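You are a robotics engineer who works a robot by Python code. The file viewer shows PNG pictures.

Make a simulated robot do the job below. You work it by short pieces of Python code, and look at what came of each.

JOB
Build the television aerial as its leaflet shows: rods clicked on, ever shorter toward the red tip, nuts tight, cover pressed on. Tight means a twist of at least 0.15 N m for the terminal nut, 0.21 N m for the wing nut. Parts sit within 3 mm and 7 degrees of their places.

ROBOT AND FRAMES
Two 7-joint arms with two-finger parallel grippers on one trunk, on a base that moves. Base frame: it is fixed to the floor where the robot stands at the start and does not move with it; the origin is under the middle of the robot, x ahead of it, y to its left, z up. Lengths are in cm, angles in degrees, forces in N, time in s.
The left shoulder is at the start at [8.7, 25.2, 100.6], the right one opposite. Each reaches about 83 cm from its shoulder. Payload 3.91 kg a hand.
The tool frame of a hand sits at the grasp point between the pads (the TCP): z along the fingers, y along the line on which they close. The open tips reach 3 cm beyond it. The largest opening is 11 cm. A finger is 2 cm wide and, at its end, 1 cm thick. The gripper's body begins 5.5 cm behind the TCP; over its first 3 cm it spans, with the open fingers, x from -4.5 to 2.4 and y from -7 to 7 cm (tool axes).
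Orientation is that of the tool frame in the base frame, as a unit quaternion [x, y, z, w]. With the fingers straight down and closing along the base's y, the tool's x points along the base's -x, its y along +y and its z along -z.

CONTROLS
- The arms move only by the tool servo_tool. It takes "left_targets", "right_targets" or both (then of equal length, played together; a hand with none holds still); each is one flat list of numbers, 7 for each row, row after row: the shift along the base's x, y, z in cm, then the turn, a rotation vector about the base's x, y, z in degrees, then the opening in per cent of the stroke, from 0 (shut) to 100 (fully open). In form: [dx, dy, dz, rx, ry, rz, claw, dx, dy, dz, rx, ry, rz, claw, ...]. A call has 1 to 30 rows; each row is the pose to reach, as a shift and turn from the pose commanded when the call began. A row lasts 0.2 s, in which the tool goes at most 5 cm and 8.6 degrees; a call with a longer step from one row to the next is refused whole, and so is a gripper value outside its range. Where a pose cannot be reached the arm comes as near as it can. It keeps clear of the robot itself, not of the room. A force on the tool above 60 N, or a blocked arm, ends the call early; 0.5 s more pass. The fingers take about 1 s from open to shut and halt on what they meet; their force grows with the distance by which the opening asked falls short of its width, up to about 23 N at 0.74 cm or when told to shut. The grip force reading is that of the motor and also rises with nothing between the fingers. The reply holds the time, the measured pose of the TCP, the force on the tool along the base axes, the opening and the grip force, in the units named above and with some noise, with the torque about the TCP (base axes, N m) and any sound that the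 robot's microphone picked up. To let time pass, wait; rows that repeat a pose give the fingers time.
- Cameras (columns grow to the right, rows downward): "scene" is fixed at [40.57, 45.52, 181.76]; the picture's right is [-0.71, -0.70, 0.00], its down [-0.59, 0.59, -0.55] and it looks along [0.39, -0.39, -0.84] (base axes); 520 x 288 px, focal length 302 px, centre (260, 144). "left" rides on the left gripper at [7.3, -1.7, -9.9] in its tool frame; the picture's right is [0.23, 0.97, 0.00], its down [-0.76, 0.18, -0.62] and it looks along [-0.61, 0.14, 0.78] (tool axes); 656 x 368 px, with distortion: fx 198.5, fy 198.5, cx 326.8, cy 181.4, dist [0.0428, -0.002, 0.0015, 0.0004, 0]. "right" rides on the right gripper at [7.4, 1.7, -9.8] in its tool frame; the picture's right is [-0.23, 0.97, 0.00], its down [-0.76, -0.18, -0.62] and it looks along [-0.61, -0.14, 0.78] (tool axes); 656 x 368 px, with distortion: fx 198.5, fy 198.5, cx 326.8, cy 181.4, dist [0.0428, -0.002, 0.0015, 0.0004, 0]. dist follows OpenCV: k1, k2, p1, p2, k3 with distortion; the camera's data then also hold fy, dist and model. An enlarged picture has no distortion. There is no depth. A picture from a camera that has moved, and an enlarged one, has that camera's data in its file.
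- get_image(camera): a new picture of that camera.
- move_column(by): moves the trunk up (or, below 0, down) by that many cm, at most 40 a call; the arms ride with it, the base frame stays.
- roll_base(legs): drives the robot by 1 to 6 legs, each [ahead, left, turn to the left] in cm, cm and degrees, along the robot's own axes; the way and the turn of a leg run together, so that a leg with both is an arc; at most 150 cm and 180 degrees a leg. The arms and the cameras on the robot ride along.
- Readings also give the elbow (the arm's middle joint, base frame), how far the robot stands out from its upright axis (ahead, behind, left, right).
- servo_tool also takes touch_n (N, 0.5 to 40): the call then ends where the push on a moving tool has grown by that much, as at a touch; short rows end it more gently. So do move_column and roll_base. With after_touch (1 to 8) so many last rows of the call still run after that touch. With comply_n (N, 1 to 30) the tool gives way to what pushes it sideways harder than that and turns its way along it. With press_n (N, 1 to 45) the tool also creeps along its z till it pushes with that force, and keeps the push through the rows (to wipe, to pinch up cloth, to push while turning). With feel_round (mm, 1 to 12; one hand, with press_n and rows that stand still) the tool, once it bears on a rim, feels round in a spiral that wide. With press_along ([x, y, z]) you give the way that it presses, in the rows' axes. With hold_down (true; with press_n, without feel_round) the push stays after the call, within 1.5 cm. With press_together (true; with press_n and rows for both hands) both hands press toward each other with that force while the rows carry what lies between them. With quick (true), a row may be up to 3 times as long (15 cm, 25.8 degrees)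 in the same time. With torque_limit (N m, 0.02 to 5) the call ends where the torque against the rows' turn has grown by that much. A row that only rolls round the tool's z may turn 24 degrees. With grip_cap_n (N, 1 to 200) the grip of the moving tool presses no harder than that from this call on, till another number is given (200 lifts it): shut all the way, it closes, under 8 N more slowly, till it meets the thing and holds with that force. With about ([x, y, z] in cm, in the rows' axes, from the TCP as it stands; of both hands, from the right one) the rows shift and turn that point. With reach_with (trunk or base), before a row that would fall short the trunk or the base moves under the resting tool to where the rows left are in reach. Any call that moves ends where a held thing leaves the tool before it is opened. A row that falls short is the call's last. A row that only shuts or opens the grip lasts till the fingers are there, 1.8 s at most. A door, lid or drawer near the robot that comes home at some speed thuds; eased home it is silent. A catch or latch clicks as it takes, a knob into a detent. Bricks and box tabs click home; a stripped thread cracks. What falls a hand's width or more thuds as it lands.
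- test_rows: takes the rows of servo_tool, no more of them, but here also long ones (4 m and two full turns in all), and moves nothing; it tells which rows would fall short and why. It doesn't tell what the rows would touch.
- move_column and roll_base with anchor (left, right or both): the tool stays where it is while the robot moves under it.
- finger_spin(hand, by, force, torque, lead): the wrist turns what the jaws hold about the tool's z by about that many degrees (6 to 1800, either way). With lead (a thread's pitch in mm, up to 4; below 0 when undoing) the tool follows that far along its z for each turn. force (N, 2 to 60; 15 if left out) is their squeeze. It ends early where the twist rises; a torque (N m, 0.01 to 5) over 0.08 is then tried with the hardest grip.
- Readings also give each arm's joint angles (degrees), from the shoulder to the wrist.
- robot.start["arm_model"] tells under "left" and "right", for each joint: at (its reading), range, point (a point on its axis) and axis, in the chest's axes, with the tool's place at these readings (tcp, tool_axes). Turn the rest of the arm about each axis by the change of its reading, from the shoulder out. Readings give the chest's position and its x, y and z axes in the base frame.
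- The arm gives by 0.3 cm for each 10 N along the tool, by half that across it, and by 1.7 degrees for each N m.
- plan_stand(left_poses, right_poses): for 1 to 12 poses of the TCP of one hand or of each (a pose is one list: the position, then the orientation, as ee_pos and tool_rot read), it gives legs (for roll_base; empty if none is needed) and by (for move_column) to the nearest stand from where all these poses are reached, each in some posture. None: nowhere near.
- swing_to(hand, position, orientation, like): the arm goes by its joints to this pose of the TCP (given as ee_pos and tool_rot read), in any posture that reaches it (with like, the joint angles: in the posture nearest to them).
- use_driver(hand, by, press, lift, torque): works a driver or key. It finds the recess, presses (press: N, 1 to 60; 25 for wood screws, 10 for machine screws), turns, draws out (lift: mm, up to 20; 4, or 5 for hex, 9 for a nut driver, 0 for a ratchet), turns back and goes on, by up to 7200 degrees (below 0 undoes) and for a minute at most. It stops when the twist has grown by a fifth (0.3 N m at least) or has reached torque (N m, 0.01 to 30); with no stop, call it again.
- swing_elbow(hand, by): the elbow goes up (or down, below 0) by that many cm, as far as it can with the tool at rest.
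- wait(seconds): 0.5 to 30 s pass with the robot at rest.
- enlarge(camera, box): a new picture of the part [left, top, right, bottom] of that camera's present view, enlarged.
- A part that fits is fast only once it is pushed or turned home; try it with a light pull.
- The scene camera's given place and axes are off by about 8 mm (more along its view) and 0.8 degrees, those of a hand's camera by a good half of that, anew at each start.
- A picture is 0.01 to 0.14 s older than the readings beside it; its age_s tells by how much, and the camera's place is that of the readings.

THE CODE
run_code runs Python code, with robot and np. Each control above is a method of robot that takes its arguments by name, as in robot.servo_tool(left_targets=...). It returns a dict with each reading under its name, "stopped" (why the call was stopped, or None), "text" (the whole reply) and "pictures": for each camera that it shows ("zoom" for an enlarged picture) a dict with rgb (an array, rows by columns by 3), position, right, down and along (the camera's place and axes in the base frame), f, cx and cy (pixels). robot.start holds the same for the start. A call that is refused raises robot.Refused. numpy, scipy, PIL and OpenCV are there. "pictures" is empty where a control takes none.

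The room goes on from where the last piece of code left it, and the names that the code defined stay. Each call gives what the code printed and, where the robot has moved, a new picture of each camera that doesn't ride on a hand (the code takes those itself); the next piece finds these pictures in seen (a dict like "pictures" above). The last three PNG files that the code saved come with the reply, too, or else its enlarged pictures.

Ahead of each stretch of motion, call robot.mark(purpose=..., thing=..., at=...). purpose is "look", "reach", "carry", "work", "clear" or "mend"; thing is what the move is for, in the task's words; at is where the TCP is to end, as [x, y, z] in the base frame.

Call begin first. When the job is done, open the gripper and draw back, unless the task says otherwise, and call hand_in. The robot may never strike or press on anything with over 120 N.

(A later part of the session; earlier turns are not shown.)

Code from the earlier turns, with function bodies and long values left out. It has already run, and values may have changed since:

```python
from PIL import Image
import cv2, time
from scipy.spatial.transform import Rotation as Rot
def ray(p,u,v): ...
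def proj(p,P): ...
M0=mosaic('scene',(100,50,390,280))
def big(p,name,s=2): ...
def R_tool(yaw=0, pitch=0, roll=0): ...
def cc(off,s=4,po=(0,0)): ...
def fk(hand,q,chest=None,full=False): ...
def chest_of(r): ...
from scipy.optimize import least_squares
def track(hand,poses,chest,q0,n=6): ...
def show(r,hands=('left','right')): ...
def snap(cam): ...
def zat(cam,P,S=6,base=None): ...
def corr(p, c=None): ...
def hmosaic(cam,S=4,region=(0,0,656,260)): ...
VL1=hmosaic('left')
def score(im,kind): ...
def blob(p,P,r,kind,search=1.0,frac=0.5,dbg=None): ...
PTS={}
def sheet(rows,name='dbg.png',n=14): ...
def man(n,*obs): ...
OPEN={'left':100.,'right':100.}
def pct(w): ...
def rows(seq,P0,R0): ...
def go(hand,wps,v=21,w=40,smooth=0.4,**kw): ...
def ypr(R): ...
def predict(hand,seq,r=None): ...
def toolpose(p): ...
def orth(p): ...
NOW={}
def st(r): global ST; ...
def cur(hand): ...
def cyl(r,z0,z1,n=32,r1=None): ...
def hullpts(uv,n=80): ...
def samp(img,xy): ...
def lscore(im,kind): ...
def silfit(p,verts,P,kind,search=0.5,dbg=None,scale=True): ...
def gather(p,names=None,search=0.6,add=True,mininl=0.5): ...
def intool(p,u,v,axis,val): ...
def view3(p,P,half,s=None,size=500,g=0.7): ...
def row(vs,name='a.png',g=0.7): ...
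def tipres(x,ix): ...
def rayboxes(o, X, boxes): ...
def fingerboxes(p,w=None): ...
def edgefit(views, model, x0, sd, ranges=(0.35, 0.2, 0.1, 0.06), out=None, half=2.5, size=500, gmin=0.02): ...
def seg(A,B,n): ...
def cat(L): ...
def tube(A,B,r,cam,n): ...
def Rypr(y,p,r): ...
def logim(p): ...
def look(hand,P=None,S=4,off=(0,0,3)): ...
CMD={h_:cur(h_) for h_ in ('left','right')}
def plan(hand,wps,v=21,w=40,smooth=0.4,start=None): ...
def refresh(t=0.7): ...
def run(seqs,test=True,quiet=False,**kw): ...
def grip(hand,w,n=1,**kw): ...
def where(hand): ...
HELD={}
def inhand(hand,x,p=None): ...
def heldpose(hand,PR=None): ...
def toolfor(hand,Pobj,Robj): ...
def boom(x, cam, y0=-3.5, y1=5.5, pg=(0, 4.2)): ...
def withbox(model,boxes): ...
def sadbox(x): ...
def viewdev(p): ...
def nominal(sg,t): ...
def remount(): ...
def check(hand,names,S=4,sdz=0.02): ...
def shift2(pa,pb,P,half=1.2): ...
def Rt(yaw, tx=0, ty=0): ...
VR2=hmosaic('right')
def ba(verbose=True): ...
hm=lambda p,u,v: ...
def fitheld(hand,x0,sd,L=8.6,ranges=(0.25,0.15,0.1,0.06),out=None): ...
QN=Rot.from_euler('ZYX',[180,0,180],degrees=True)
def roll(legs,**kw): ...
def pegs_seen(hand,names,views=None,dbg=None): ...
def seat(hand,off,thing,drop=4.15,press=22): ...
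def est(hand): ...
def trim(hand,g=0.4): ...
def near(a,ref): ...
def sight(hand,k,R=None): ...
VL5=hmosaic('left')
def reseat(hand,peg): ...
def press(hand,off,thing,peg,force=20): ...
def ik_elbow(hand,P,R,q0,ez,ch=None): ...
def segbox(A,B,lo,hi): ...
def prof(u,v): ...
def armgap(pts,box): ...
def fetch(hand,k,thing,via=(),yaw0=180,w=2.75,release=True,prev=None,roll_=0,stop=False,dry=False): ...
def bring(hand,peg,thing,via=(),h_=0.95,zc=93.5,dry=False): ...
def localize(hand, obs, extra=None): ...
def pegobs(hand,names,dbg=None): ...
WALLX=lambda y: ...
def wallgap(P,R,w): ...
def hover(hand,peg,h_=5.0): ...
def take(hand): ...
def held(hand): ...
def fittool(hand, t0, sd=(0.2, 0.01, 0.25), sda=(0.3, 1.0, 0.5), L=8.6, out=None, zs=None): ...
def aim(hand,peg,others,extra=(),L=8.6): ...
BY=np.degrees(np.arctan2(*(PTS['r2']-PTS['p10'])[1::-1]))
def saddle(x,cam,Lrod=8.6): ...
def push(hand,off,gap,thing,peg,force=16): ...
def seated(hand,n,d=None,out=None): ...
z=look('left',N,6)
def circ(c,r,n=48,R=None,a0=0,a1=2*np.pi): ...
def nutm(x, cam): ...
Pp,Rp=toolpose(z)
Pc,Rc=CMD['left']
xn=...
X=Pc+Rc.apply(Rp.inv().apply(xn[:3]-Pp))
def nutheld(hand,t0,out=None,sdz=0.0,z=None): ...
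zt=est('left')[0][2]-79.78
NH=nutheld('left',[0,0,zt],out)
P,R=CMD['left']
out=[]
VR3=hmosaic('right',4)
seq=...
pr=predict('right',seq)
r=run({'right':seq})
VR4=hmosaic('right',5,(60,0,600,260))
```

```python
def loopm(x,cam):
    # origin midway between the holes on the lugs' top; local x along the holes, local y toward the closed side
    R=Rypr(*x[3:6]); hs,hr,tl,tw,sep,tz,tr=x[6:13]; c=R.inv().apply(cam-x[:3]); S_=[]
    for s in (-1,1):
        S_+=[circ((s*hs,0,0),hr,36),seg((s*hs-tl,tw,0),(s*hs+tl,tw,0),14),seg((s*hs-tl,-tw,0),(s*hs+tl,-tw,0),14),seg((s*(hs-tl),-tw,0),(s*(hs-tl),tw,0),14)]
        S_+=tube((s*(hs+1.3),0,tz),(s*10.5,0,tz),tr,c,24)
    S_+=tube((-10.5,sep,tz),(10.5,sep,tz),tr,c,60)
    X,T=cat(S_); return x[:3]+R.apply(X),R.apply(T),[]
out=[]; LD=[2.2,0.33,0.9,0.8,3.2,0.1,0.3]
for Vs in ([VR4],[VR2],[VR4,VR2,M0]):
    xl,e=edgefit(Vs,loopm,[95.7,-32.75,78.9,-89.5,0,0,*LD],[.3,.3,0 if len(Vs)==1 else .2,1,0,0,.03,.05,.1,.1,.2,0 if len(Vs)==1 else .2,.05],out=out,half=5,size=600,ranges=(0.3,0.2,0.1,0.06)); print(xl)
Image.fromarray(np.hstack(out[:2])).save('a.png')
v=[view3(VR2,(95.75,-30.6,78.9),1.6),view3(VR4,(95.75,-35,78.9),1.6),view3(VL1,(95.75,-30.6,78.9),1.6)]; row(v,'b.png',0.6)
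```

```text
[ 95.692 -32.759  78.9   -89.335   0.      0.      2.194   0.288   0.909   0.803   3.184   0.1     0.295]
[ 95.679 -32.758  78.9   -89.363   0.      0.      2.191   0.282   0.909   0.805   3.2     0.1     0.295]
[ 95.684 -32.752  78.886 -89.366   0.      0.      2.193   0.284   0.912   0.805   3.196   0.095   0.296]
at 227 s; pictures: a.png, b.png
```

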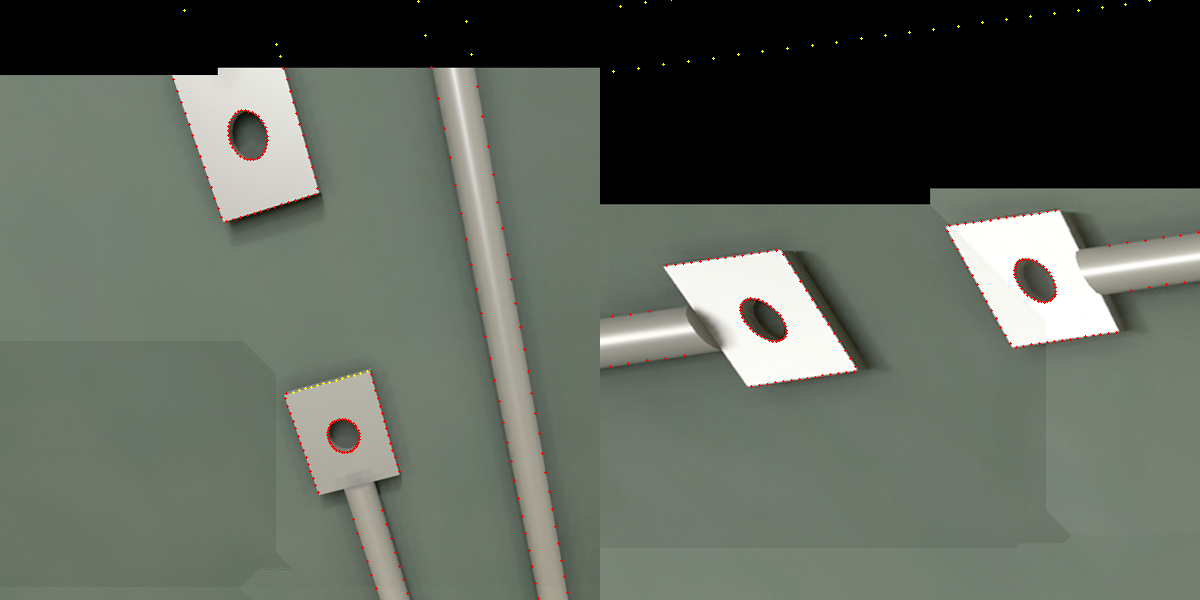

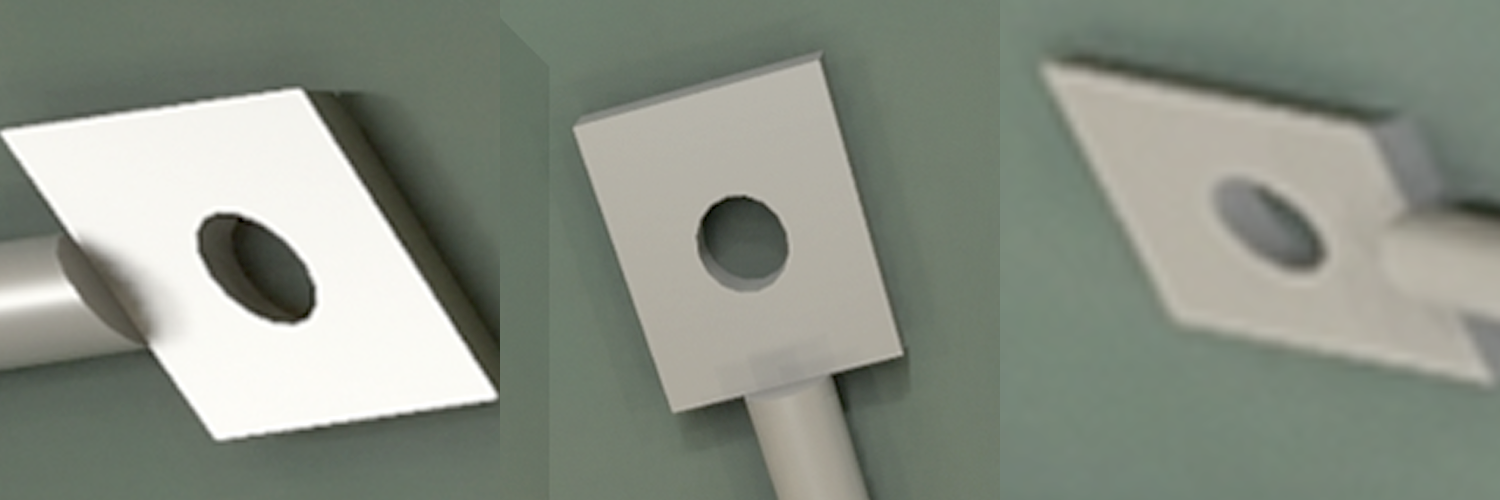

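```python
LD=[2.195,0.285,0.91,0.805,3.2,0.1,0.297]
xl,e=edgefit([VR4],loopm,[95.7,-32.75,78.9,-89.4,0,0,*LD],[.3,.3,0,1,0,0]+[0]*7,ranges=(0.2,0.1,0.06))
Pp,Rp=toolpose(VR4); Pc,Rc=CMD['right']; g=xl[:3]+Rypr(*xl[3:6]).apply([5.3,1.6,0]); X=Pc+Rc.apply(Rp.inv().apply(g-Pp)); yaw=xl[3]+np.degrees((Rc*Rp.inv()).as_rotvec()[2]); print(X,yaw)
R=R_tool(yaw)
r=go('right',[((X[0],X[1],82.2),R,None,7)],quiet=True)
r=run({'right':[(np.r_[X[:2],z_],R,OPEN['right']) for z_ in (82.05,81.9,81.8,81.7,81.6,81.5,81.4,81.3)]},test=False,touch_n=2.5); where('right')
r=grip('right',0); where('right')
def loopheld(hand,x0,sd,out=None):
    zs=[look(hand,None,5,off=(6.0,-1.6*SG,2.8)),look(hand,None,5,off=(3,0,2.8)),look(hand,None,4,off=(-3,0,2.8))]; P,R=toolpose(zs[0])
    def m(x,c): return loopm(np.r_[P+R.apply(x[3:6]),(R*QN*Rypr(*x[6:9])).as_euler('ZYX',degrees=True),LD],c)
    x,e=edgefit(zs,m,np.r_[P+R.apply(x0[:3]),x0],[0,0,0,*sd],out=out,half=4,size=450,ranges=(0.3,0.2,0.1,0.06)); return x[3:],e[3:]
SG=1; out=[]
LH,e=loopheld('right',[5.3,-1.6,2.8,0,0,0],[.3,.2,.1,1,1,1],out); print(LH,e); Image.fromarray(np.hstack(out)).save('a.png')
```

```text
[ 97.43  -38.106  78.904] -89.13041027754714
t 230.8 stopped: stopped in row 8 (right hand): the force on the tool changed by as much as was asked; the commanded pose now lies on the row's line, as far along as the tool got base [37.36, 11.27, 22.2] chest [43.69, 13.9, 101.83] out [48.2, 32.0, 63.2, 73.2]
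  right [97.39, -38.15, 81.64] rot [0.702, 0.712, 0.001, 0.0] F [0.9, -0.2, 1.1] M [-0.01, 0.0, 0.02] w 4.91 g 0.1 
     q [124.8, 96.8, -89.5, 83.8, -89.9, 89.7, -81.5] elb [66.52, -40.12, 100.48]
  > right joints allow a turn about the tool's z of: [250.0, -90.0]
  > stopped in row 8 (right hand): the force on the tool changed by as much as was asked; the commanded pose now lies on the row's line, as far along as the tool got
  true [ 97.533 -38.025  81.604] [-89.264  -0.096   0.11 ] | true-cmd [0. 0. 0.] [0. 0. 0.]
t 232.4 stopped: None base [37.36, 11.27, 22.2] chest [43.69, 13.89, 101.83] out [48.2, 32.0, 63.2, 73.3]
  right [97.51, -38.02, 81.63] rot [0.702, 0.712, 0.002, 0.0] F [0.8, -0.5, -0.8] M [-0.04, -0.02, 0.0] w 3.68 g 23.0 
     q [124.7, 96.6, -89.4, 83.5, -89.9, 89.7, -81.6] elb [66.74, -39.92, 100.82]
  > right joints allow a turn about the tool's z of: [250.0, -90.0]
  true [ 97.493 -38.113  81.763] [-89.277  -0.103   0.116] | true-cmd [-0.041 -0.088  0.159] [ 0.007 -0.005 -0.013]
[ 5.303 -1.666  2.863  0.472  0.576  0.013] [0.002 0.003 0.011 0.032 0.141 0.451]
at 232 s; pictures: scene, a.png
```

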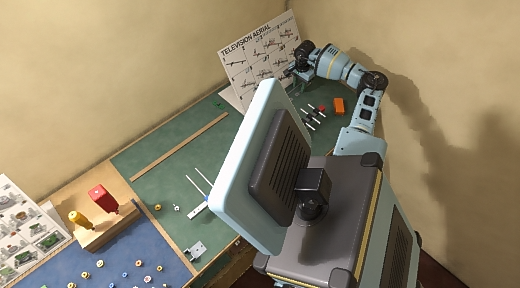

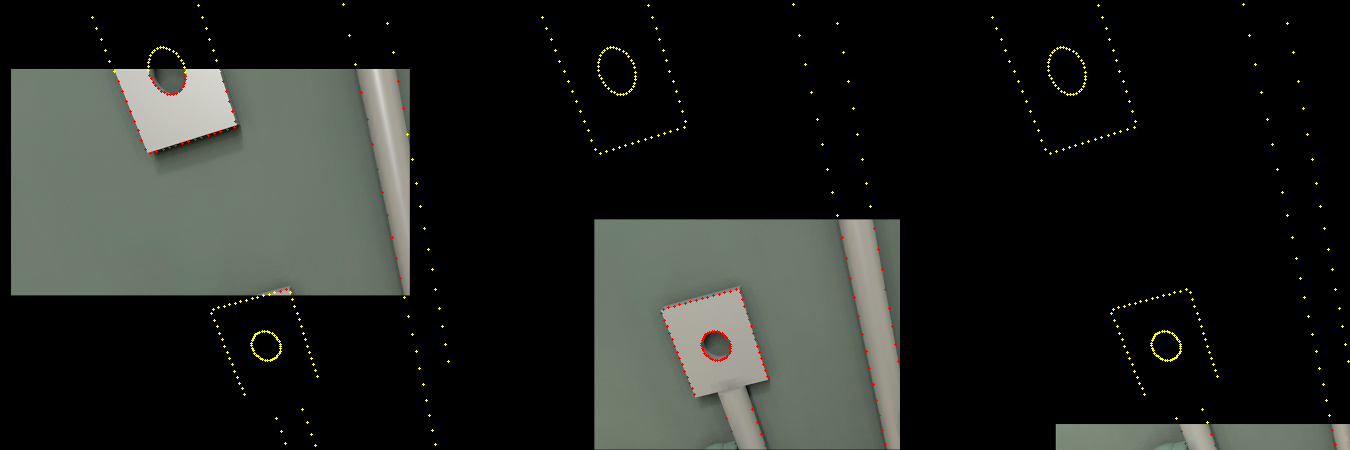

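```python
CMD['right']=(np.r_[X[:2],81.66],R); trim('right',0.3)
P,R=CMD['right']; robot.mark(purpose='carry',thing='loop',at=[75.9,15.3,88.7])
r=go('right',[(P+[-0.3,0,3],None,None,6)])
out=[]; LH2,e=loopheld('right',LH,[.3,.2,.3,1,3,2],out); print(LH2,e)
z=look('right',None,2,off=(2.5,0,3)); big(z,'a.png')
```

```text
t 233.8 stopped: None base [37.36, 11.27, 22.2] chest [43.69, 13.89, 101.83] out [48.2, 32.0, 63.2, 73.2]
  right [97.24, -38.26, 84.52] rot [0.702, 0.712, 0.001, 0.0] F [0.3, -0.1, -0.5] M [0.0, -0.05, 0.04] w 3.68 g 22.7 
     q [125.8, 97.0, -85.3, 84.1, -90.6, 94.9, -81.4] elb [66.56, -40.2, 100.79]
  > right joints allow a turn about the tool's z of: [250.0, -90.0]
[ 5.317 -1.667  2.88   0.466  0.579 -0.136] [0.002 0.003 0.014 0.033 0.153 0.566]
at 234 s; pictures: scene, a.png
```

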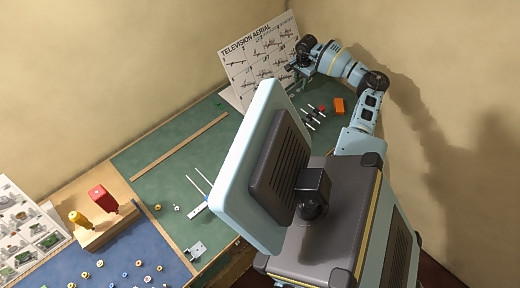

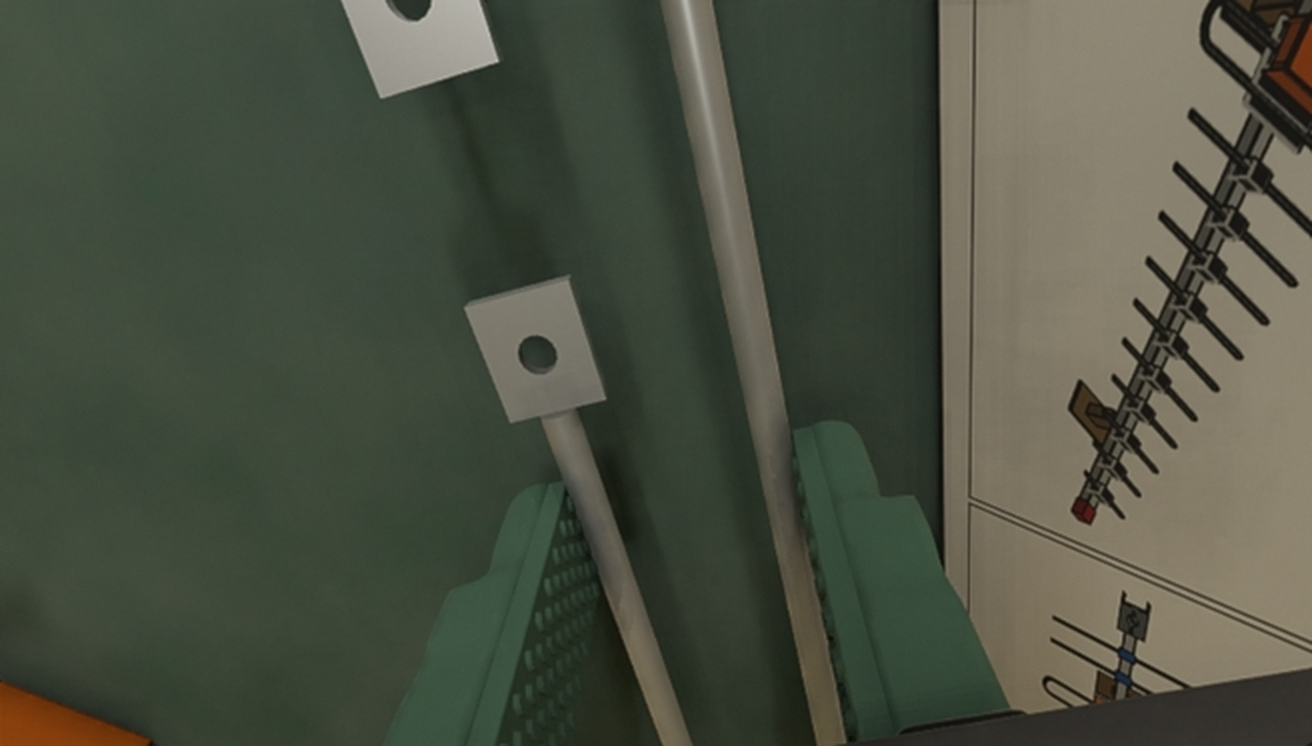

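```python
HELD['right']=(np.array([5.31,-1.667,2.84]),QN*Rypr(0.45,0,0))
SC_=(PTS['s1']+PTS['s2'])/2; ZP=85.64; print(SC_,PTS['pl4'],PTS['pl1'])
Ph,Rh=toolfor('right',[SC_[0],SC_[1],87.75],Rypr(BY+90,0,0)); print(Ph,ypr(Rh))
P,R=CMD['right']
seq=plan('right',[((95.5,-36,93),None,None,12),((87,-14,93.5),R_tool(-125),None,16),(np.r_[Ph[:2],93.5],Rh,None,16),(Ph,None,None,5)],smooth=0.6)
pr=predict('right',seq); print(len(seq),np.round(pr[-1][0]),pr[-1][2][3])
r=run({'right':seq}); where('right')
out=[]; LH2,e=loopheld('right',LH,[.3,.2,.1,1,1,1],out); print(LH2)
z=look('right',None,2,off=(4,0,3)); big(z,'a.png')
```

```text
[81.118 16.91  86.403] [85.078 12.656 85.622] [76.976 12.833 85.642]
[75.762 15.4   90.59 ] [178.311  -0.      0.   ]
27 [138.  34. -85. 129. -74.  93. 119.] [ 87.25  -13.135 107.195]
t 239.5 stopped: None base [37.36, 11.27, 22.2] chest [43.71, 13.89, 101.79] out [48.2, 32.0, 63.2, 47.9]
  right [75.67, 15.27, 90.41] rot [1.0, -0.016, 0.0, 0.0] F [-0.2, 0.4, -1.3] M [0.01, 0.03, 0.02] w 3.68 g 22.8 
     q [137.2, 34.3, -84.4, 128.7, -74.7, 93.4, 119.4] elb [87.4, -13.23, 106.45]
  > right joints allow a turn about the tool's z of: [60.0, -290.0]
  true [75.873 15.318 90.621] [178.297   0.009  -0.002] | true-cmd [ 0.111 -0.082  0.031] [ 0.002  0.009 -0.014]
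[ 5.321 -1.661  2.852  0.425  0.65   0.441]
at 240 s; pictures: scene, a.png
```

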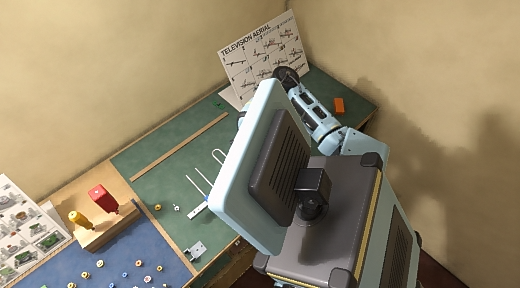

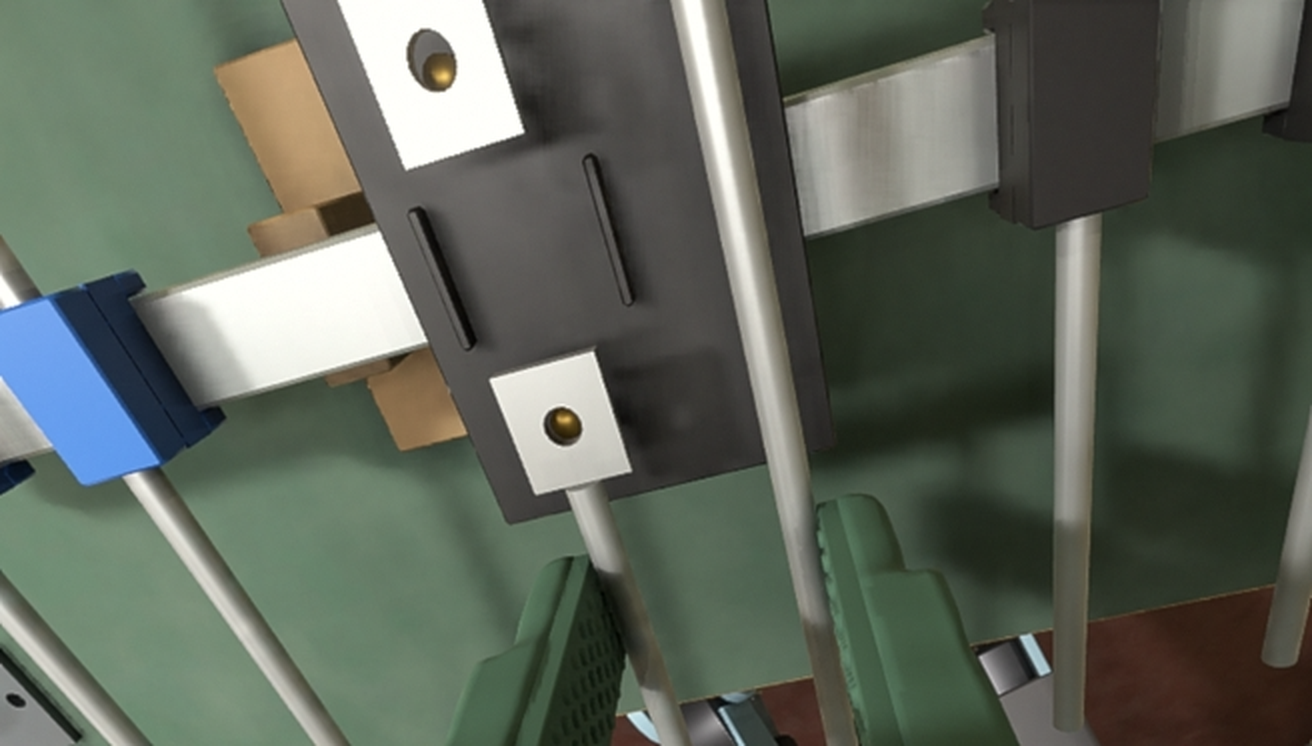

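```python
P,R=toolpose(z); Rl=R*QN*Rypr(*LH2[3:4],0,0); C=P+R.apply(LH2[:3]); H1=C+Rl.apply([-2.195,0,0]); H2=C+Rl.apply([2.195,0,0]); print(H1,H2)
za=look('right',H1,4); zb=look('right',H2,6)
vs=[view3(za if proj(corr(za),H1)[1]>30 else z,H1,0.6,size=600),view3(zb,H2,0.6,size=600)]
for v,Hh,n in zip(vs,(H1,H2),('s1','s2')):
    for pts_,col in ((circ(Hh,0.285,60)[0],(255,0,0)),(circ(np.r_[PTS[n][:2],86.8],0.25,40)[0],(0,255,255))):
        for a in proj(corr(v),pts_): cv2.circle(v['rgb'],(int(round(a[0])),int(round(a[1]))),1,col,-1)
row(vs,'a.png',0.6)
```

```text
[83.435 16.772 87.768] [79.046 16.87  87.769]
at 240 s; pictures: a.png
```

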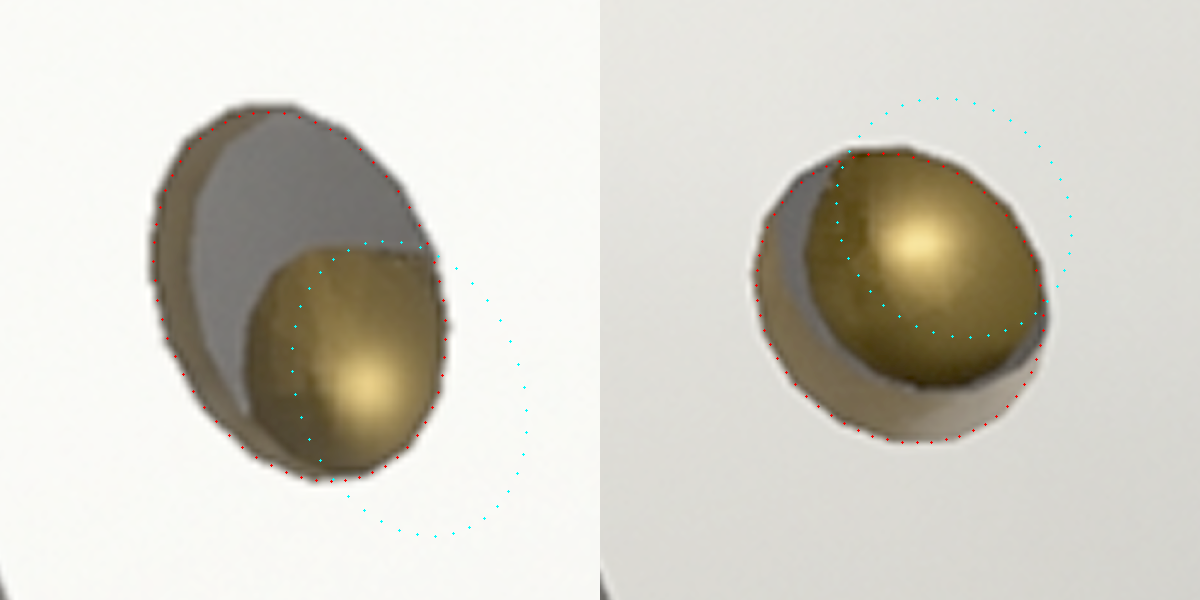

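```python
def sphere(v,pts,c0,zc=86.82,r=0.25):
    rs=[ray(corr(v),*p) for p in pts]
    f=lambda x:[np.linalg.norm(np.cross(np.r_[x,zc]-o,d))-r for o,d in rs]
    s=least_squares(f,c0[:2]); return s.x,np.abs(s.fun).max()
a,ea=sphere(vs[0],[(246,370),(262,295),(320,247),(380,248),(249,410)],PTS['s1']); b,eb=sphere(vs[1],[(206,260),(232,337),(330,388),(410,368),(236,168)],PTS['s2'])
print(a,ea,b,eb,a-H1[:2],b-H2[:2]); off=(a-H1[:2]+b-H2[:2])/2; dyaw=np.degrees(np.arctan2(*(a-b)[::-1])-np.arctan2(*(H1-H2)[1::-1])); print(off,dyaw)
P,R=CMD['right']; C0=P+R.apply(HELD['right'][0]); R2=Rot.from_euler('z',dyaw,degrees=True)*R; P2=C0+np.r_[off,0]-R2.apply(HELD['right'][0])
r=go('right',[(P2-[0,0,0.3],R2,None,3)],quiet=True)
P,R=toolpose(NOW['right']); C=P+R.apply(LH2[:3]); Rl=R*QN*Rypr(*LH2[3:4],0,0); H1=C+Rl.apply([-2.195,0,0]); H2=C+Rl.apply([2.195,0,0])
za=look('right',H1,4); zb=look('right',H2,6); vs=[view3(za,H1,0.6,size=400),view3(zb,H2,0.6,size=400)]; row(vs,'a.png',0.6)
```

```text
[83.336 16.95 ] 0.005461338420421957 [78.847 17.044] 0.014990235815600328 [-0.099  0.178] [-0.199  0.175]
[-0.149  0.176] 0.07516480193149841
at 240 s; pictures: scene, a.png
```

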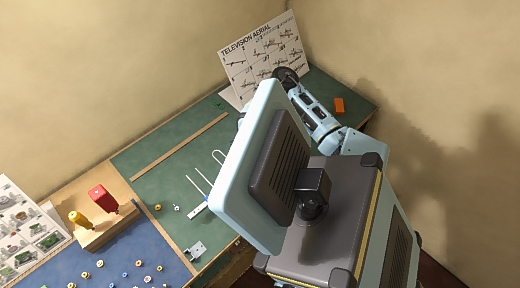

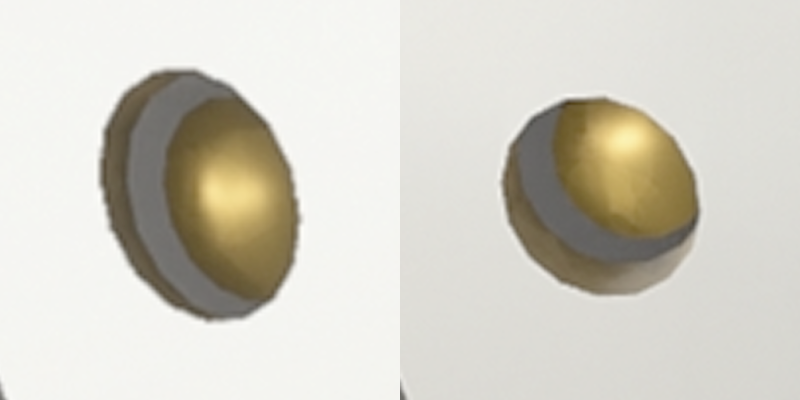

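```python
def two(vs,pa,pb,a0,b0,r=0.25):
    ra=[ray(corr(vs[0]),*p) for p in pa]; rb=[ray(corr(vs[1]),*p) for p in pb]
    def f(x):
        A=np.r_[x[0:2],x[4]];B=np.r_[x[2:4],x[4]]
        return [np.linalg.norm(np.cross(A-o,d))-r for o,d in ra]+[np.linalg.norm(np.cross(B-o,d))-r for o,d in rb]+[np.linalg.norm(A-B)-4.39]
    s=least_squares(f,np.r_[a0[:2],b0[:2],86.9]); return s.x,np.abs(s.fun).max()
x,e=two(vs,[(165,185),(178,125),(225,97),(185,250),(245,300)],[(153,150),(163,110),(175,205),(225,235),(275,232)],H1,H2)
print(x,e,H1,H2); off=(x[:2]-H1[:2]+x[2:4]-H2[:2])/2; print(x[:2]-H1[:2],x[2:4]-H2[:2],H1[2]-x[4])
```

```text
[83.267 17.017 78.878 17.108 86.984] 0.004230746793725759 [83.273 17.055 87.414] [78.884 17.159 87.41 ]
[-0.006 -0.038] [-0.006 -0.051] 0.4301731304056631
at 240 s; pictures: none, as the robot has not moved
```

```python
P,R=CMD['right']; P1=P+[-0.005,-0.04,0]
r=run({'right':[(P1-[0,0,dz],R,0) for dz in (0.1,0.3,0.55,0.85,1.15,1.4,1.55,1.7,1.85,2.0,2.15)]},test=False,touch_n=4); where('right')
print('lug top',heldpose('right',est('right'))[2],'plate',ZP)
out=[]; LH3,e=loopheld('right',LH2,[.3,.2,.1,1,1,1],out); print(LH3)
z=look('right',None,2,off=(4,0,3)); big(z,'a.png')
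```

```text
t 242.5 stopped: stopped in row 8 (right hand): the force on the tool changed by as much as was asked; the commanded pose now lies on the row's line, as far along as the tool got base [37.36, 11.27, 22.2] chest [43.7, 13.89, 101.79] out [48.2, 32.0, 63.2, 47.7]
  right [75.63, 15.46, 88.78] rot [1.0, -0.016, 0.0, 0.0] F [0.5, 1.6, 1.0] M [-0.02, 0.01, -0.02] w 3.68 g 23.1 
     q [135.4, 34.0, -85.7, 129.4, -77.3, 92.4, 120.0] elb [87.55, -12.82, 105.7]
  > right joints allow a turn about the tool's z of: [50.0, -290.0]
  > stopped in row 8 (right hand): the force on the tool changed by as much as was asked; the commanded pose now lies on the row's line, as far along as the tool got
  true [75.643 15.478 88.865] [178.342  -0.058  -0.091] | true-cmd [0. 0. 0.] [0. 0. 0.]
lug top 85.98667355262751 plate 85.64
[ 5.322 -1.659  2.849  0.395  0.782  0.286]
at 242 s; pictures: scene, a.png
```

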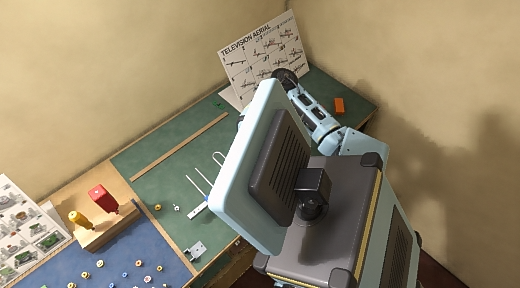

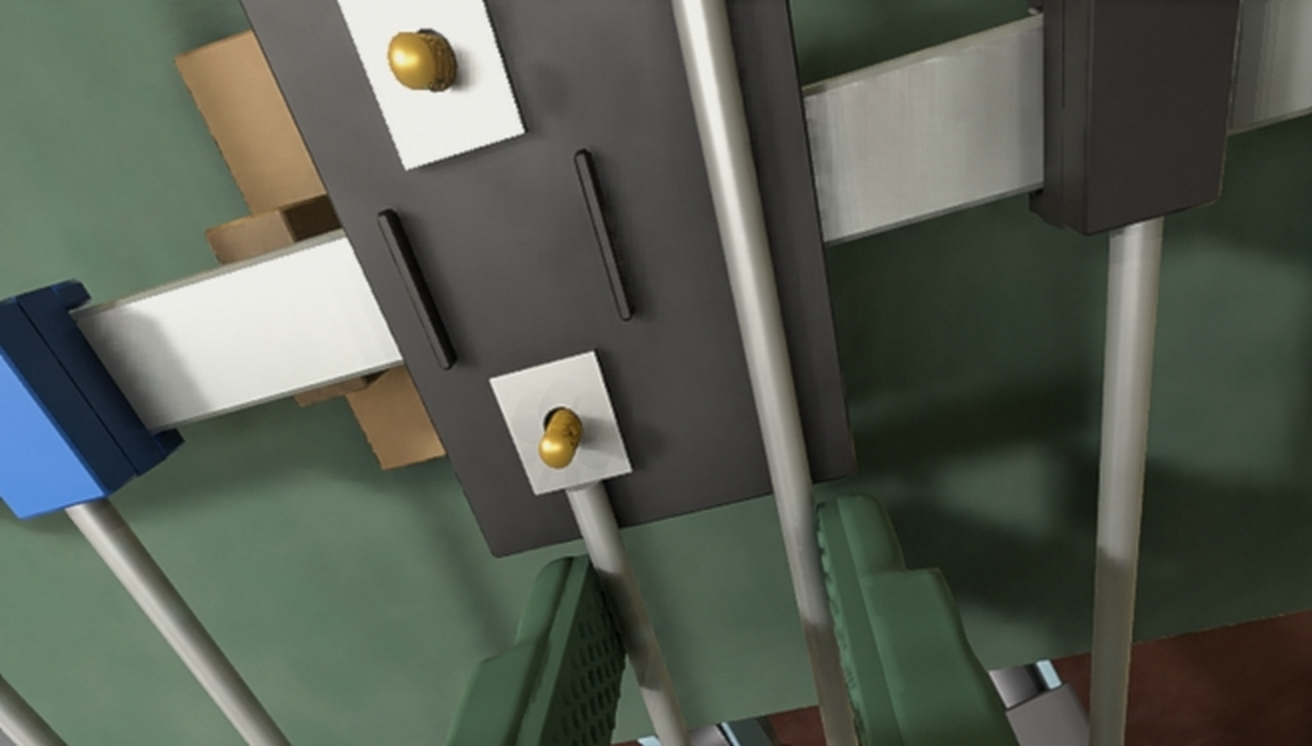

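```python
def pcbm(x,cam):
    # origin on the board's top midway between the holes, local x along the holes
    R=Rypr(*x[3:6]); hs,hr,hl,hw,ca,cb,chh=x[6:13]; c=R.inv().apply(cam-x[:3]); S_=[]
    for s in (-1,1):
        S_+=[circ((s*hs,0,0),hr,30),seg((-hl,s*hw,0 if s*c[1]<0 else -0.16),(hl,s*hw,0 if s*c[1]<0 else -0.16),36),seg((s*hl,-hw,0 if s*c[0]<hl else -0.16),(s*hl,hw,0 if s*c[0]<hl else -0.16),16)]
        S_+=[seg((-ca,s*cb,chh),(ca,s*cb,chh),12),seg((s*ca,-cb,chh),(s*ca,cb,chh),12),seg((-ca,s*cb,0),(ca,s*cb,0),12),seg((s*ca,-cb,0),(s*ca,cb,0),12)]
        for t in (-1,1): S_.append(seg((s*ca,t*cb,0),(s*ca,t*cb,chh),8))
    X,T=cat(S_); return x[:3]+R.apply(X),R.apply(T),[(x[:3]+R.apply([0,0,chh/2]),R,(ca-.01,cb-.01,chh/2))]
out=[]
for V in (VL5,VR3,M0):
    xp,e=edgefit([V],pcbm,[116.56,-5.07,78.85,9.2,0,0,2.195,0.29,3.0,1.07,0.6,0.6,1.0],[.3,.3,0,2,0,0,.02,.03,.1,.1,.1,.1,.2],out=out,half=3.5,size=500,ranges=(0.3,0.2,0.1,0.06)); print(xp)
Image.fromarray(np.hstack(out)).save('a.png')
LA=np.array([103.05,-9.16,78.7]); LU=np.array([117.76,-9.46,104.9])-LA; LV=np.array([101.9,-51.1,78.7])-LA
def leafgap(X):
    A=np.c_[LU,LV]; t=np.clip(np.linalg.lstsq(A,(X-LA).T,rcond=None)[0].T,0,1); return np.linalg.norm(X-LA-t@A.T,axis=1).min()
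def armcloud(pts,P,R):
    W=pts[5]; a=(pts[4]-W)/np.linalg.norm(pts[4]-W); e1=np.cross(a,[0,0,1]);e1/=np.linalg.norm(e1);e2=np.cross(a,e1); th=np.linspace(0,2*np.pi,24)[:,None]; L=[]
    for s in np.arange(-4,33,1.): L.append(W+a*s+np.interp(s,[-4,0,5,7,9,13.5,17,18.7,21,26,28,33],[4.5,6,5,6.2,6.2,5.7,4.8,3.8,4.5,4.5,6.7,6.7])*(e1*np.cos(th)+e2*np.sin(th)))
    L.append(P+R.apply([(x,y,z) for x in(-2.45,2.45) for y in np.linspace(-5.5,5.5,5) for z in(-5.5,-8,-11)]+[(-4.7,y,z) for y in(-2.5,2.5) for z in(-7.5,-12)]+[(4.2*np.cos(t),4.2*np.sin(t),-13) for t in th[:,0]]))
    return np.concatenate(L)
P,R=CMD['right']
for pit in (8,10,13):
    Rg=R_tool(xp[3]-90,-pit); G=np.r_[xp[:2],79.2]+Rg.apply([0,0,-3]); ax=Rg.apply([0,0,-1])
    seq=plan('right',[(P+[0,0,4.5],None,None,12),((98,8,94),R_tool(250,-pit/2),2.4),(G+ax*7,Rg,None),(G,None,None,8)])
    pr=predict('right',seq); print(pit,ax,np.round(pr[-1][0]),pr[-1][1],round(min(leafgap(armcloud(p,s[0],s[1])) for (q,e,p),s in zip(pr,seq)),1),wallgap(G,Rg,2.4))
```

```text
[116.61   -5.088  78.85    9.477   0.      0.      2.18    0.261   2.993   1.112   0.598   0.705   1.078]
[116.52   -5.069  78.85    9.5     0.      0.      2.19    0.284   3.012   1.123   0.603   0.644   1.079]
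[116.543  -5.057  78.85    9.456   0.      0.      2.19    0.286   3.021   1.137   0.585   0.619   1.116]
8 [ 0.023 -0.137  0.99 ] [123.  40. -81.  39. -89.  91. -78.] 8.757559053201846e-06 0.0 (2.19, np.float64(1.34))
10 [ 0.029 -0.171  0.985] [122.  41. -80.  39. -88.  91. -79.] 9.523265940912389e-06 0.0 (2.1, np.float64(1.19))
13 [ 0.037 -0.222  0.974] [122.  41. -79.  37. -86.  91. -81.] 1.1891620905859832e-05 0.0 (1.96, np.float64(0.98))
at 242 s; pictures: a.png
```

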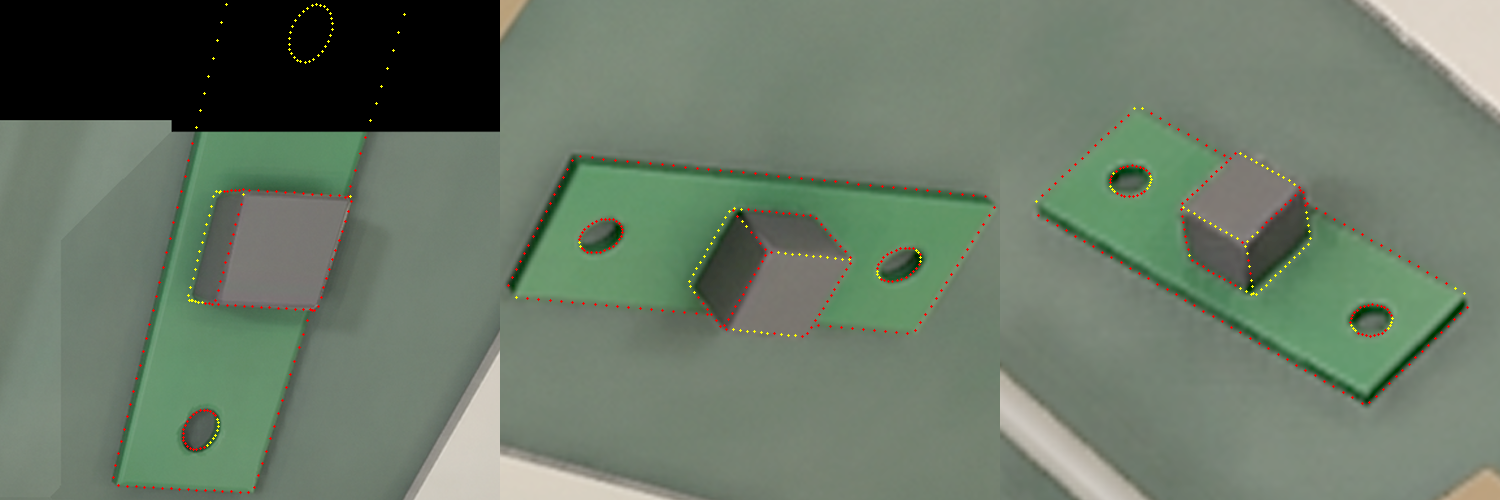

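```python
PD=[2.192,0.285,3.01,1.12,0.6,0.65,1.09]; xp=np.array([116.55,-5.07,78.85,9.47,0,0])
for pit in (8,10,13,16):
    Rg=R_tool(xp[3]-90,pit); G=np.r_[xp[:2],79.2]+Rg.apply([0,0,-3]); ax=Rg.apply([0,0,-1])
    seq=plan('right',[(P+[0,0,4.5],None,None,12),((98,8,94),R_tool(250,pit/2),2.4),(G+ax*7,Rg,None),(G,None,None,8)])
    pr=predict('right',seq); print(pit,ax,np.round(pr[-1][0]),pr[-1][1],[round(leafgap(armcloud(p,s[0],s[1])),1) for (q,e,p),s in zip(pr,seq)][-10:],wallgap(G,Rg,2.4))
```

```text
8 [-0.023  0.137  0.99 ] [125.  37. -89.  44. -98.  93. -71.] 4.7535970329261254e-06 [np.float64(11.1), np.float64(8.2), np.float64(5.3), np.float64(3.3), np.float64(2.0), np.float64(2.0), np.float64(1.8), np.float64(1.4), np.float64(1.0), np.float64(0.8)] (2.88, np.float64(2.5))
10 [-0.029  0.171  0.985] [126.  36. -90.  44. -99.  94. -70.] 4.620617315738218e-06 [np.float64(11.4), np.float64(8.6), np.float64(5.8), np.float64(3.8), np.float64(2.5), np.float64(2.7), np.float64(2.4), np.float64(1.7), np.float64(1.2), np.float64(1.0)] (2.94, np.float64(2.65))
13 [-0.037  0.222  0.974] [ 126.   35.  -92.   44. -101.   94.  -69.] 4.478925071248998e-06 [np.float64(11.8), np.float64(9.2), np.float64(6.5), np.float64(4.7), np.float64(3.3), np.float64(3.3), np.float64(2.8), np.float64(2.1), np.float64(1.6), np.float64(1.4)] (3.03, np.float64(2.87))
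16 [-0.045  0.272  0.961] [ 126.   34.  -93.   44. -102.   95.  -68.] 4.385927891554556e-06 [np.float64(12.3), np.float64(9.8), np.float64(7.3), np.float64(5.5), np.float64(4.1), np.float64(3.9), np.float64(3.5), np.float64(2.8), np.float64(2.3), np.float64(2.1)] (3.12, np.float64(3.08))
at 242 s; pictures: none, as the robot has not moved
```

```python
CMD['right']=est('right'); P,R=CMD['right']
robot.mark(purpose='clear',thing='loop',at=list(P+[0,0,4.5])); grip('right',4.7,quiet=True)
zl=look('right',None,2,off=(4,0,3)); big(zl,'b.png',1)
pit=17; Rg=R_tool(xp[3]-90,pit); ax=Rg.apply([0,0,-1]); G=np.r_[xp[:2],79.62]+ax*2.66; print(G,G-3*ax)
robot.mark(purpose='reach',thing='circuit board',at=list(G))
r=go('right',[(P+[0,0,4.5],None,None,12),((98,9,94),R_tool(250,9),2.4),(G+ax*7,Rg,None),(G+ax*2.5,None,None,8)]); where('right')
print('gap',leafgap(armcloud(fk('right',ST['right_joint angles'],chest_of(ST),True)[2],*cur('right'))))
z=look('right',np.r_[xp[:2],79.2],3); out=[]
x1,e=edgefit([z],pcbm,[*xp,*PD],[.3,.3,0,2,0,0,0,0,0,0,.03,.05,.05],out=out,half=3.5,size=600,ranges=(0.4,0.2,0.1,0.06)); print(x1)
Image.fromarray(out[0]).save('a.png')
```

```text
[116.422  -4.303  82.164] [116.566  -5.168  79.295]
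t 247.7 stopped: None base [37.36, 11.27, 22.2] chest [43.83, 13.81, 101.76] out [74.1, 32.0, 63.2, 47.8]
  right [116.17, -3.52, 84.53] rot [0.638, 0.755, -0.095, 0.113] F [0.0, 0.6, 0.3] M [-0.01, -0.02, -0.04] w 2.38 g 0.0 
     q [132.0, 33.3, -102.2, 44.7, -95.7, 94.6, -67.0] elb [87.87, -12.69, 103.34]
  > right joints allow a turn about the tool's z of: [240.0, -100.0]
  true [116.228  -3.507  84.486] [-80.311  16.92    0.042] | true-cmd [-0.074  0.075 -0.069] [ 0.085 -0.026  0.231]
gap 3.529630060847681
[116.512  -4.928  78.85    9.584   0.      0.      2.192   0.285   3.01    1.12    0.597   0.706   1.07 ]
at 248 s; pictures: scene, b.png, a.png
```

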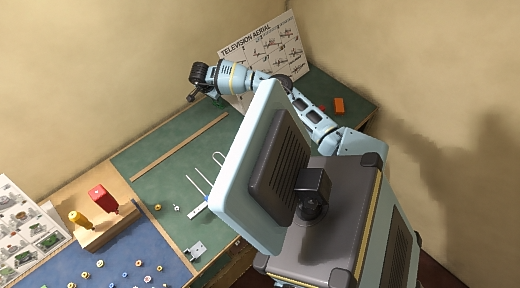

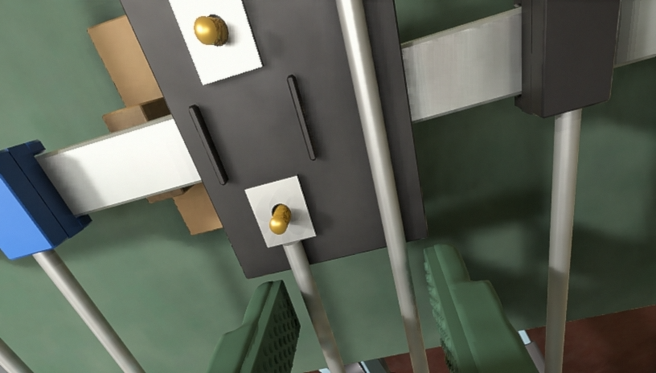

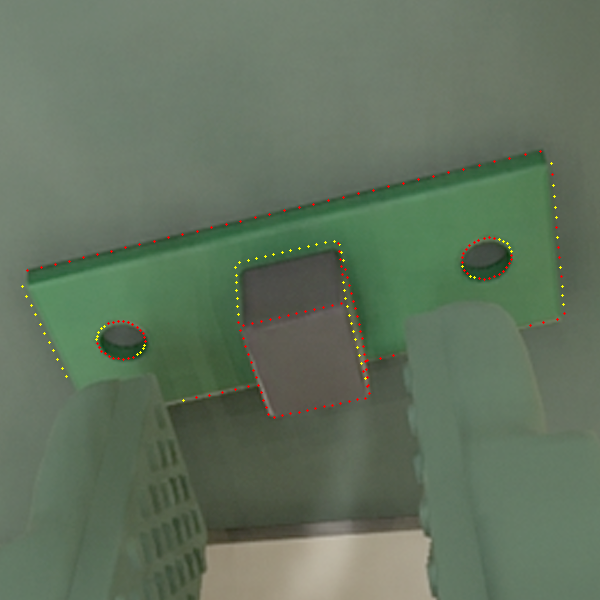

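```python
def pcbm(x,cam):
    R=Rypr(*x[3:6]); hs,hr,hl,hw,ca,cb,chh,cy=x[6:14]; c=R.inv().apply(cam-x[:3]); S_=[]
    for s in (-1,1):
        S_+=[circ((s*hs,0,0),hr,40),seg((-hl,s*hw,0 if s*c[1]<hw else -0.16),(hl,s*hw,0 if s*c[1]<hw else -0.16),36),seg((s*hl,-hw,0 if s*c[0]<hl else -0.16),(s*hl,hw,0 if s*c[0]<hl else -0.16),20)]
        S_+=[seg((-ca,cy+s*cb,chh),(ca,cy+s*cb,chh),12),seg((s*ca,cy-cb,chh),(s*ca,cy+cb,chh),12),seg((-ca,cy+s*cb,0),(ca,cy+s*cb,0),12),seg((s*ca,cy-cb,0),(s*ca,cy+cb,0),12)]
        for t in (-1,1): S_.append(seg((s*ca,cy+t*cb,0),(s*ca,cy+t*cb,chh),8))
    X,T=cat(S_); return x[:3]+R.apply(X),R.apply(T),[(x[:3]+R.apply([0,cy,chh/2]),R,(ca-.01,cb-.01,chh/2))]
out=[]
x1,e=edgefit([z],pcbm,[116.52,-5.1,78.7,9.5,0,0,2.195,0.285,3.0,1.1,0.6,0.6,1.1,0],[.3,.3,.2,2,0,0,0,.02,.05,.05,.05,.1,.1,.1],out=out,half=3.5,size=600,ranges=(0.3,0.2,0.1,0.06)); print(x1)
x2,e=edgefit([VL5],pcbm,[116.6,-5.1,78.8,9.5,0,0,2.195,0.285,3.0,1.1,0.6,0.6,1.1,0],[.3,.3,0,2,0,0,0,.02,.05,.05,.05,.1,.1,.1],out=out,half=3.5,size=600,ranges=(0.3,0.2,0.1,0.06)); print(x2)
Image.fromarray(np.hstack(out)).save('a.png')
```

```text
[116.519  -5.078  78.636   9.598   0.      0.      2.195   0.242   3.017   1.12    0.597   0.723   0.956  -0.143]
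[116.616  -5.105  78.8     9.487   0.      0.      2.195   0.26    3.004   1.114   0.604   0.714   0.935  -0.063]
at 248 s; pictures: a.png
```

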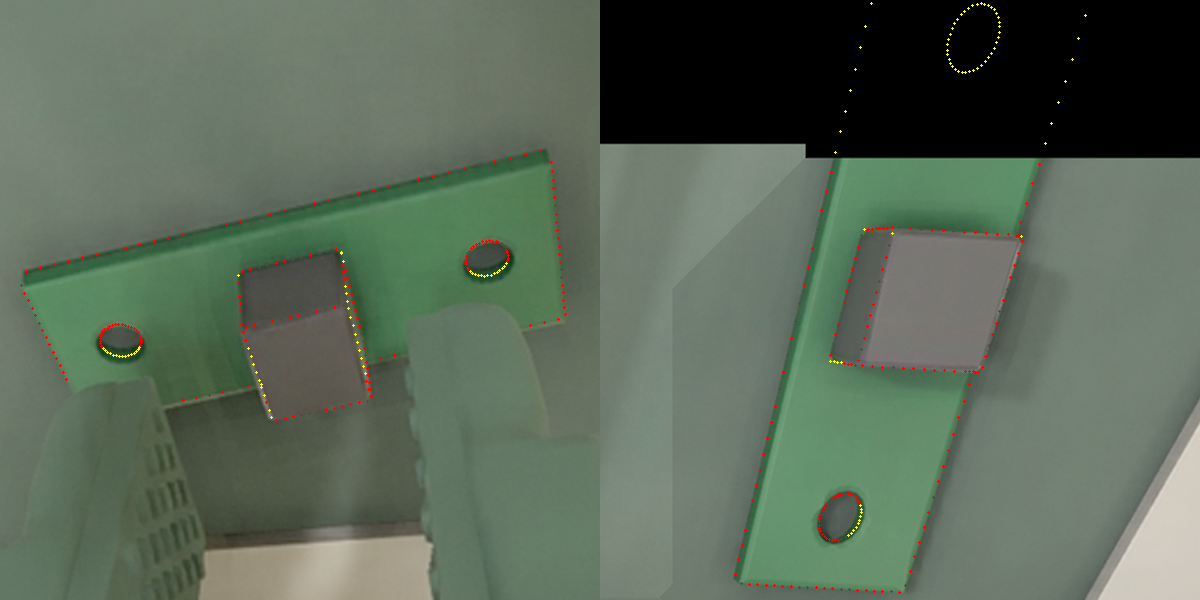

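```python
PD=[2.195,0.285,3.01,1.115,0.6,0.71,0.95,0]
Pp,Rp=toolpose(z); Pc,Rc=CMD['right']; g=np.array([116.52,-5.13,78.68+0.77]); X=Pc+Rc.apply(Rp.inv().apply(g-Pp)); G=X+ax*2.66; print(X,G,G-3*ax)
r=go('right',[(G,None,2.0,5)],quiet=True); print(r['right_ft_force'])
r=grip('right',0); where('right')
def pcbheld(hand,x0,sd,out=None,ranges=(0.3,0.2,0.1,0.06)):
    zs=[look(hand,None,4,off=(0,0,3.3))]; P,R=toolpose(zs[0])
    def m(x,c): return pcbm(np.r_[P+R.apply(x[3:6]),(R*QP*Rypr(*x[6:9])).as_euler('ZYX',degrees=True),PD],c)
    x,e=edgefit(zs,m,np.r_[P+R.apply(x0[:3]),x0],[0,0,0,*sd],out=out,half=3.5,size=700,ranges=ranges); return x[3:],e[3:]
QP=Rg.inv()*Rypr(xp[3],0,0); t0=Rg.inv().apply(X-[0,0,0.77]-G); print(t0)
out=[]; PH,e=pcbheld('right',np.r_[t0,0,0,0],[.2,.1,.2,1,1,2],out); print(PH,e); Image.fromarray(np.hstack(out)).save('a.png')
```

```text
[116.585  -5.214  79.521] [116.457  -4.447  82.065] [116.602  -5.312  79.196]
[0.6, 0.1, 0.3]
t 249.5 stopped: None base [37.36, 11.27, 22.2] chest [43.83, 13.81, 101.76] out [74.0, 32.0, 63.2, 48.1]
  right [116.48, -4.4, 82.14] rot [0.638, 0.756, -0.094, 0.112] F [0.6, -0.3, -0.6] M [-0.01, -0.03, 0.0] w 1.09 g 22.9 
     q [129.7, 33.9, -102.3, 44.5, -96.1, 92.2, -67.2] elb [87.89, -12.64, 102.01]
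  > right joints allow a turn about the tool's z of: [240.0, -100.0]
  true [116.508  -4.289  82.143] [-80.304  17.027   0.084] | true-cmd [0.051 0.157 0.079] [-0.013 -0.084  0.25 ]
[0.225 0.    3.396]
[ 0.206 -0.024  3.472 -0.134 -0.103 -4.096] [0.006 0.003 0.011 0.226 0.267 0.328]
at 250 s; pictures: scene, a.png
```

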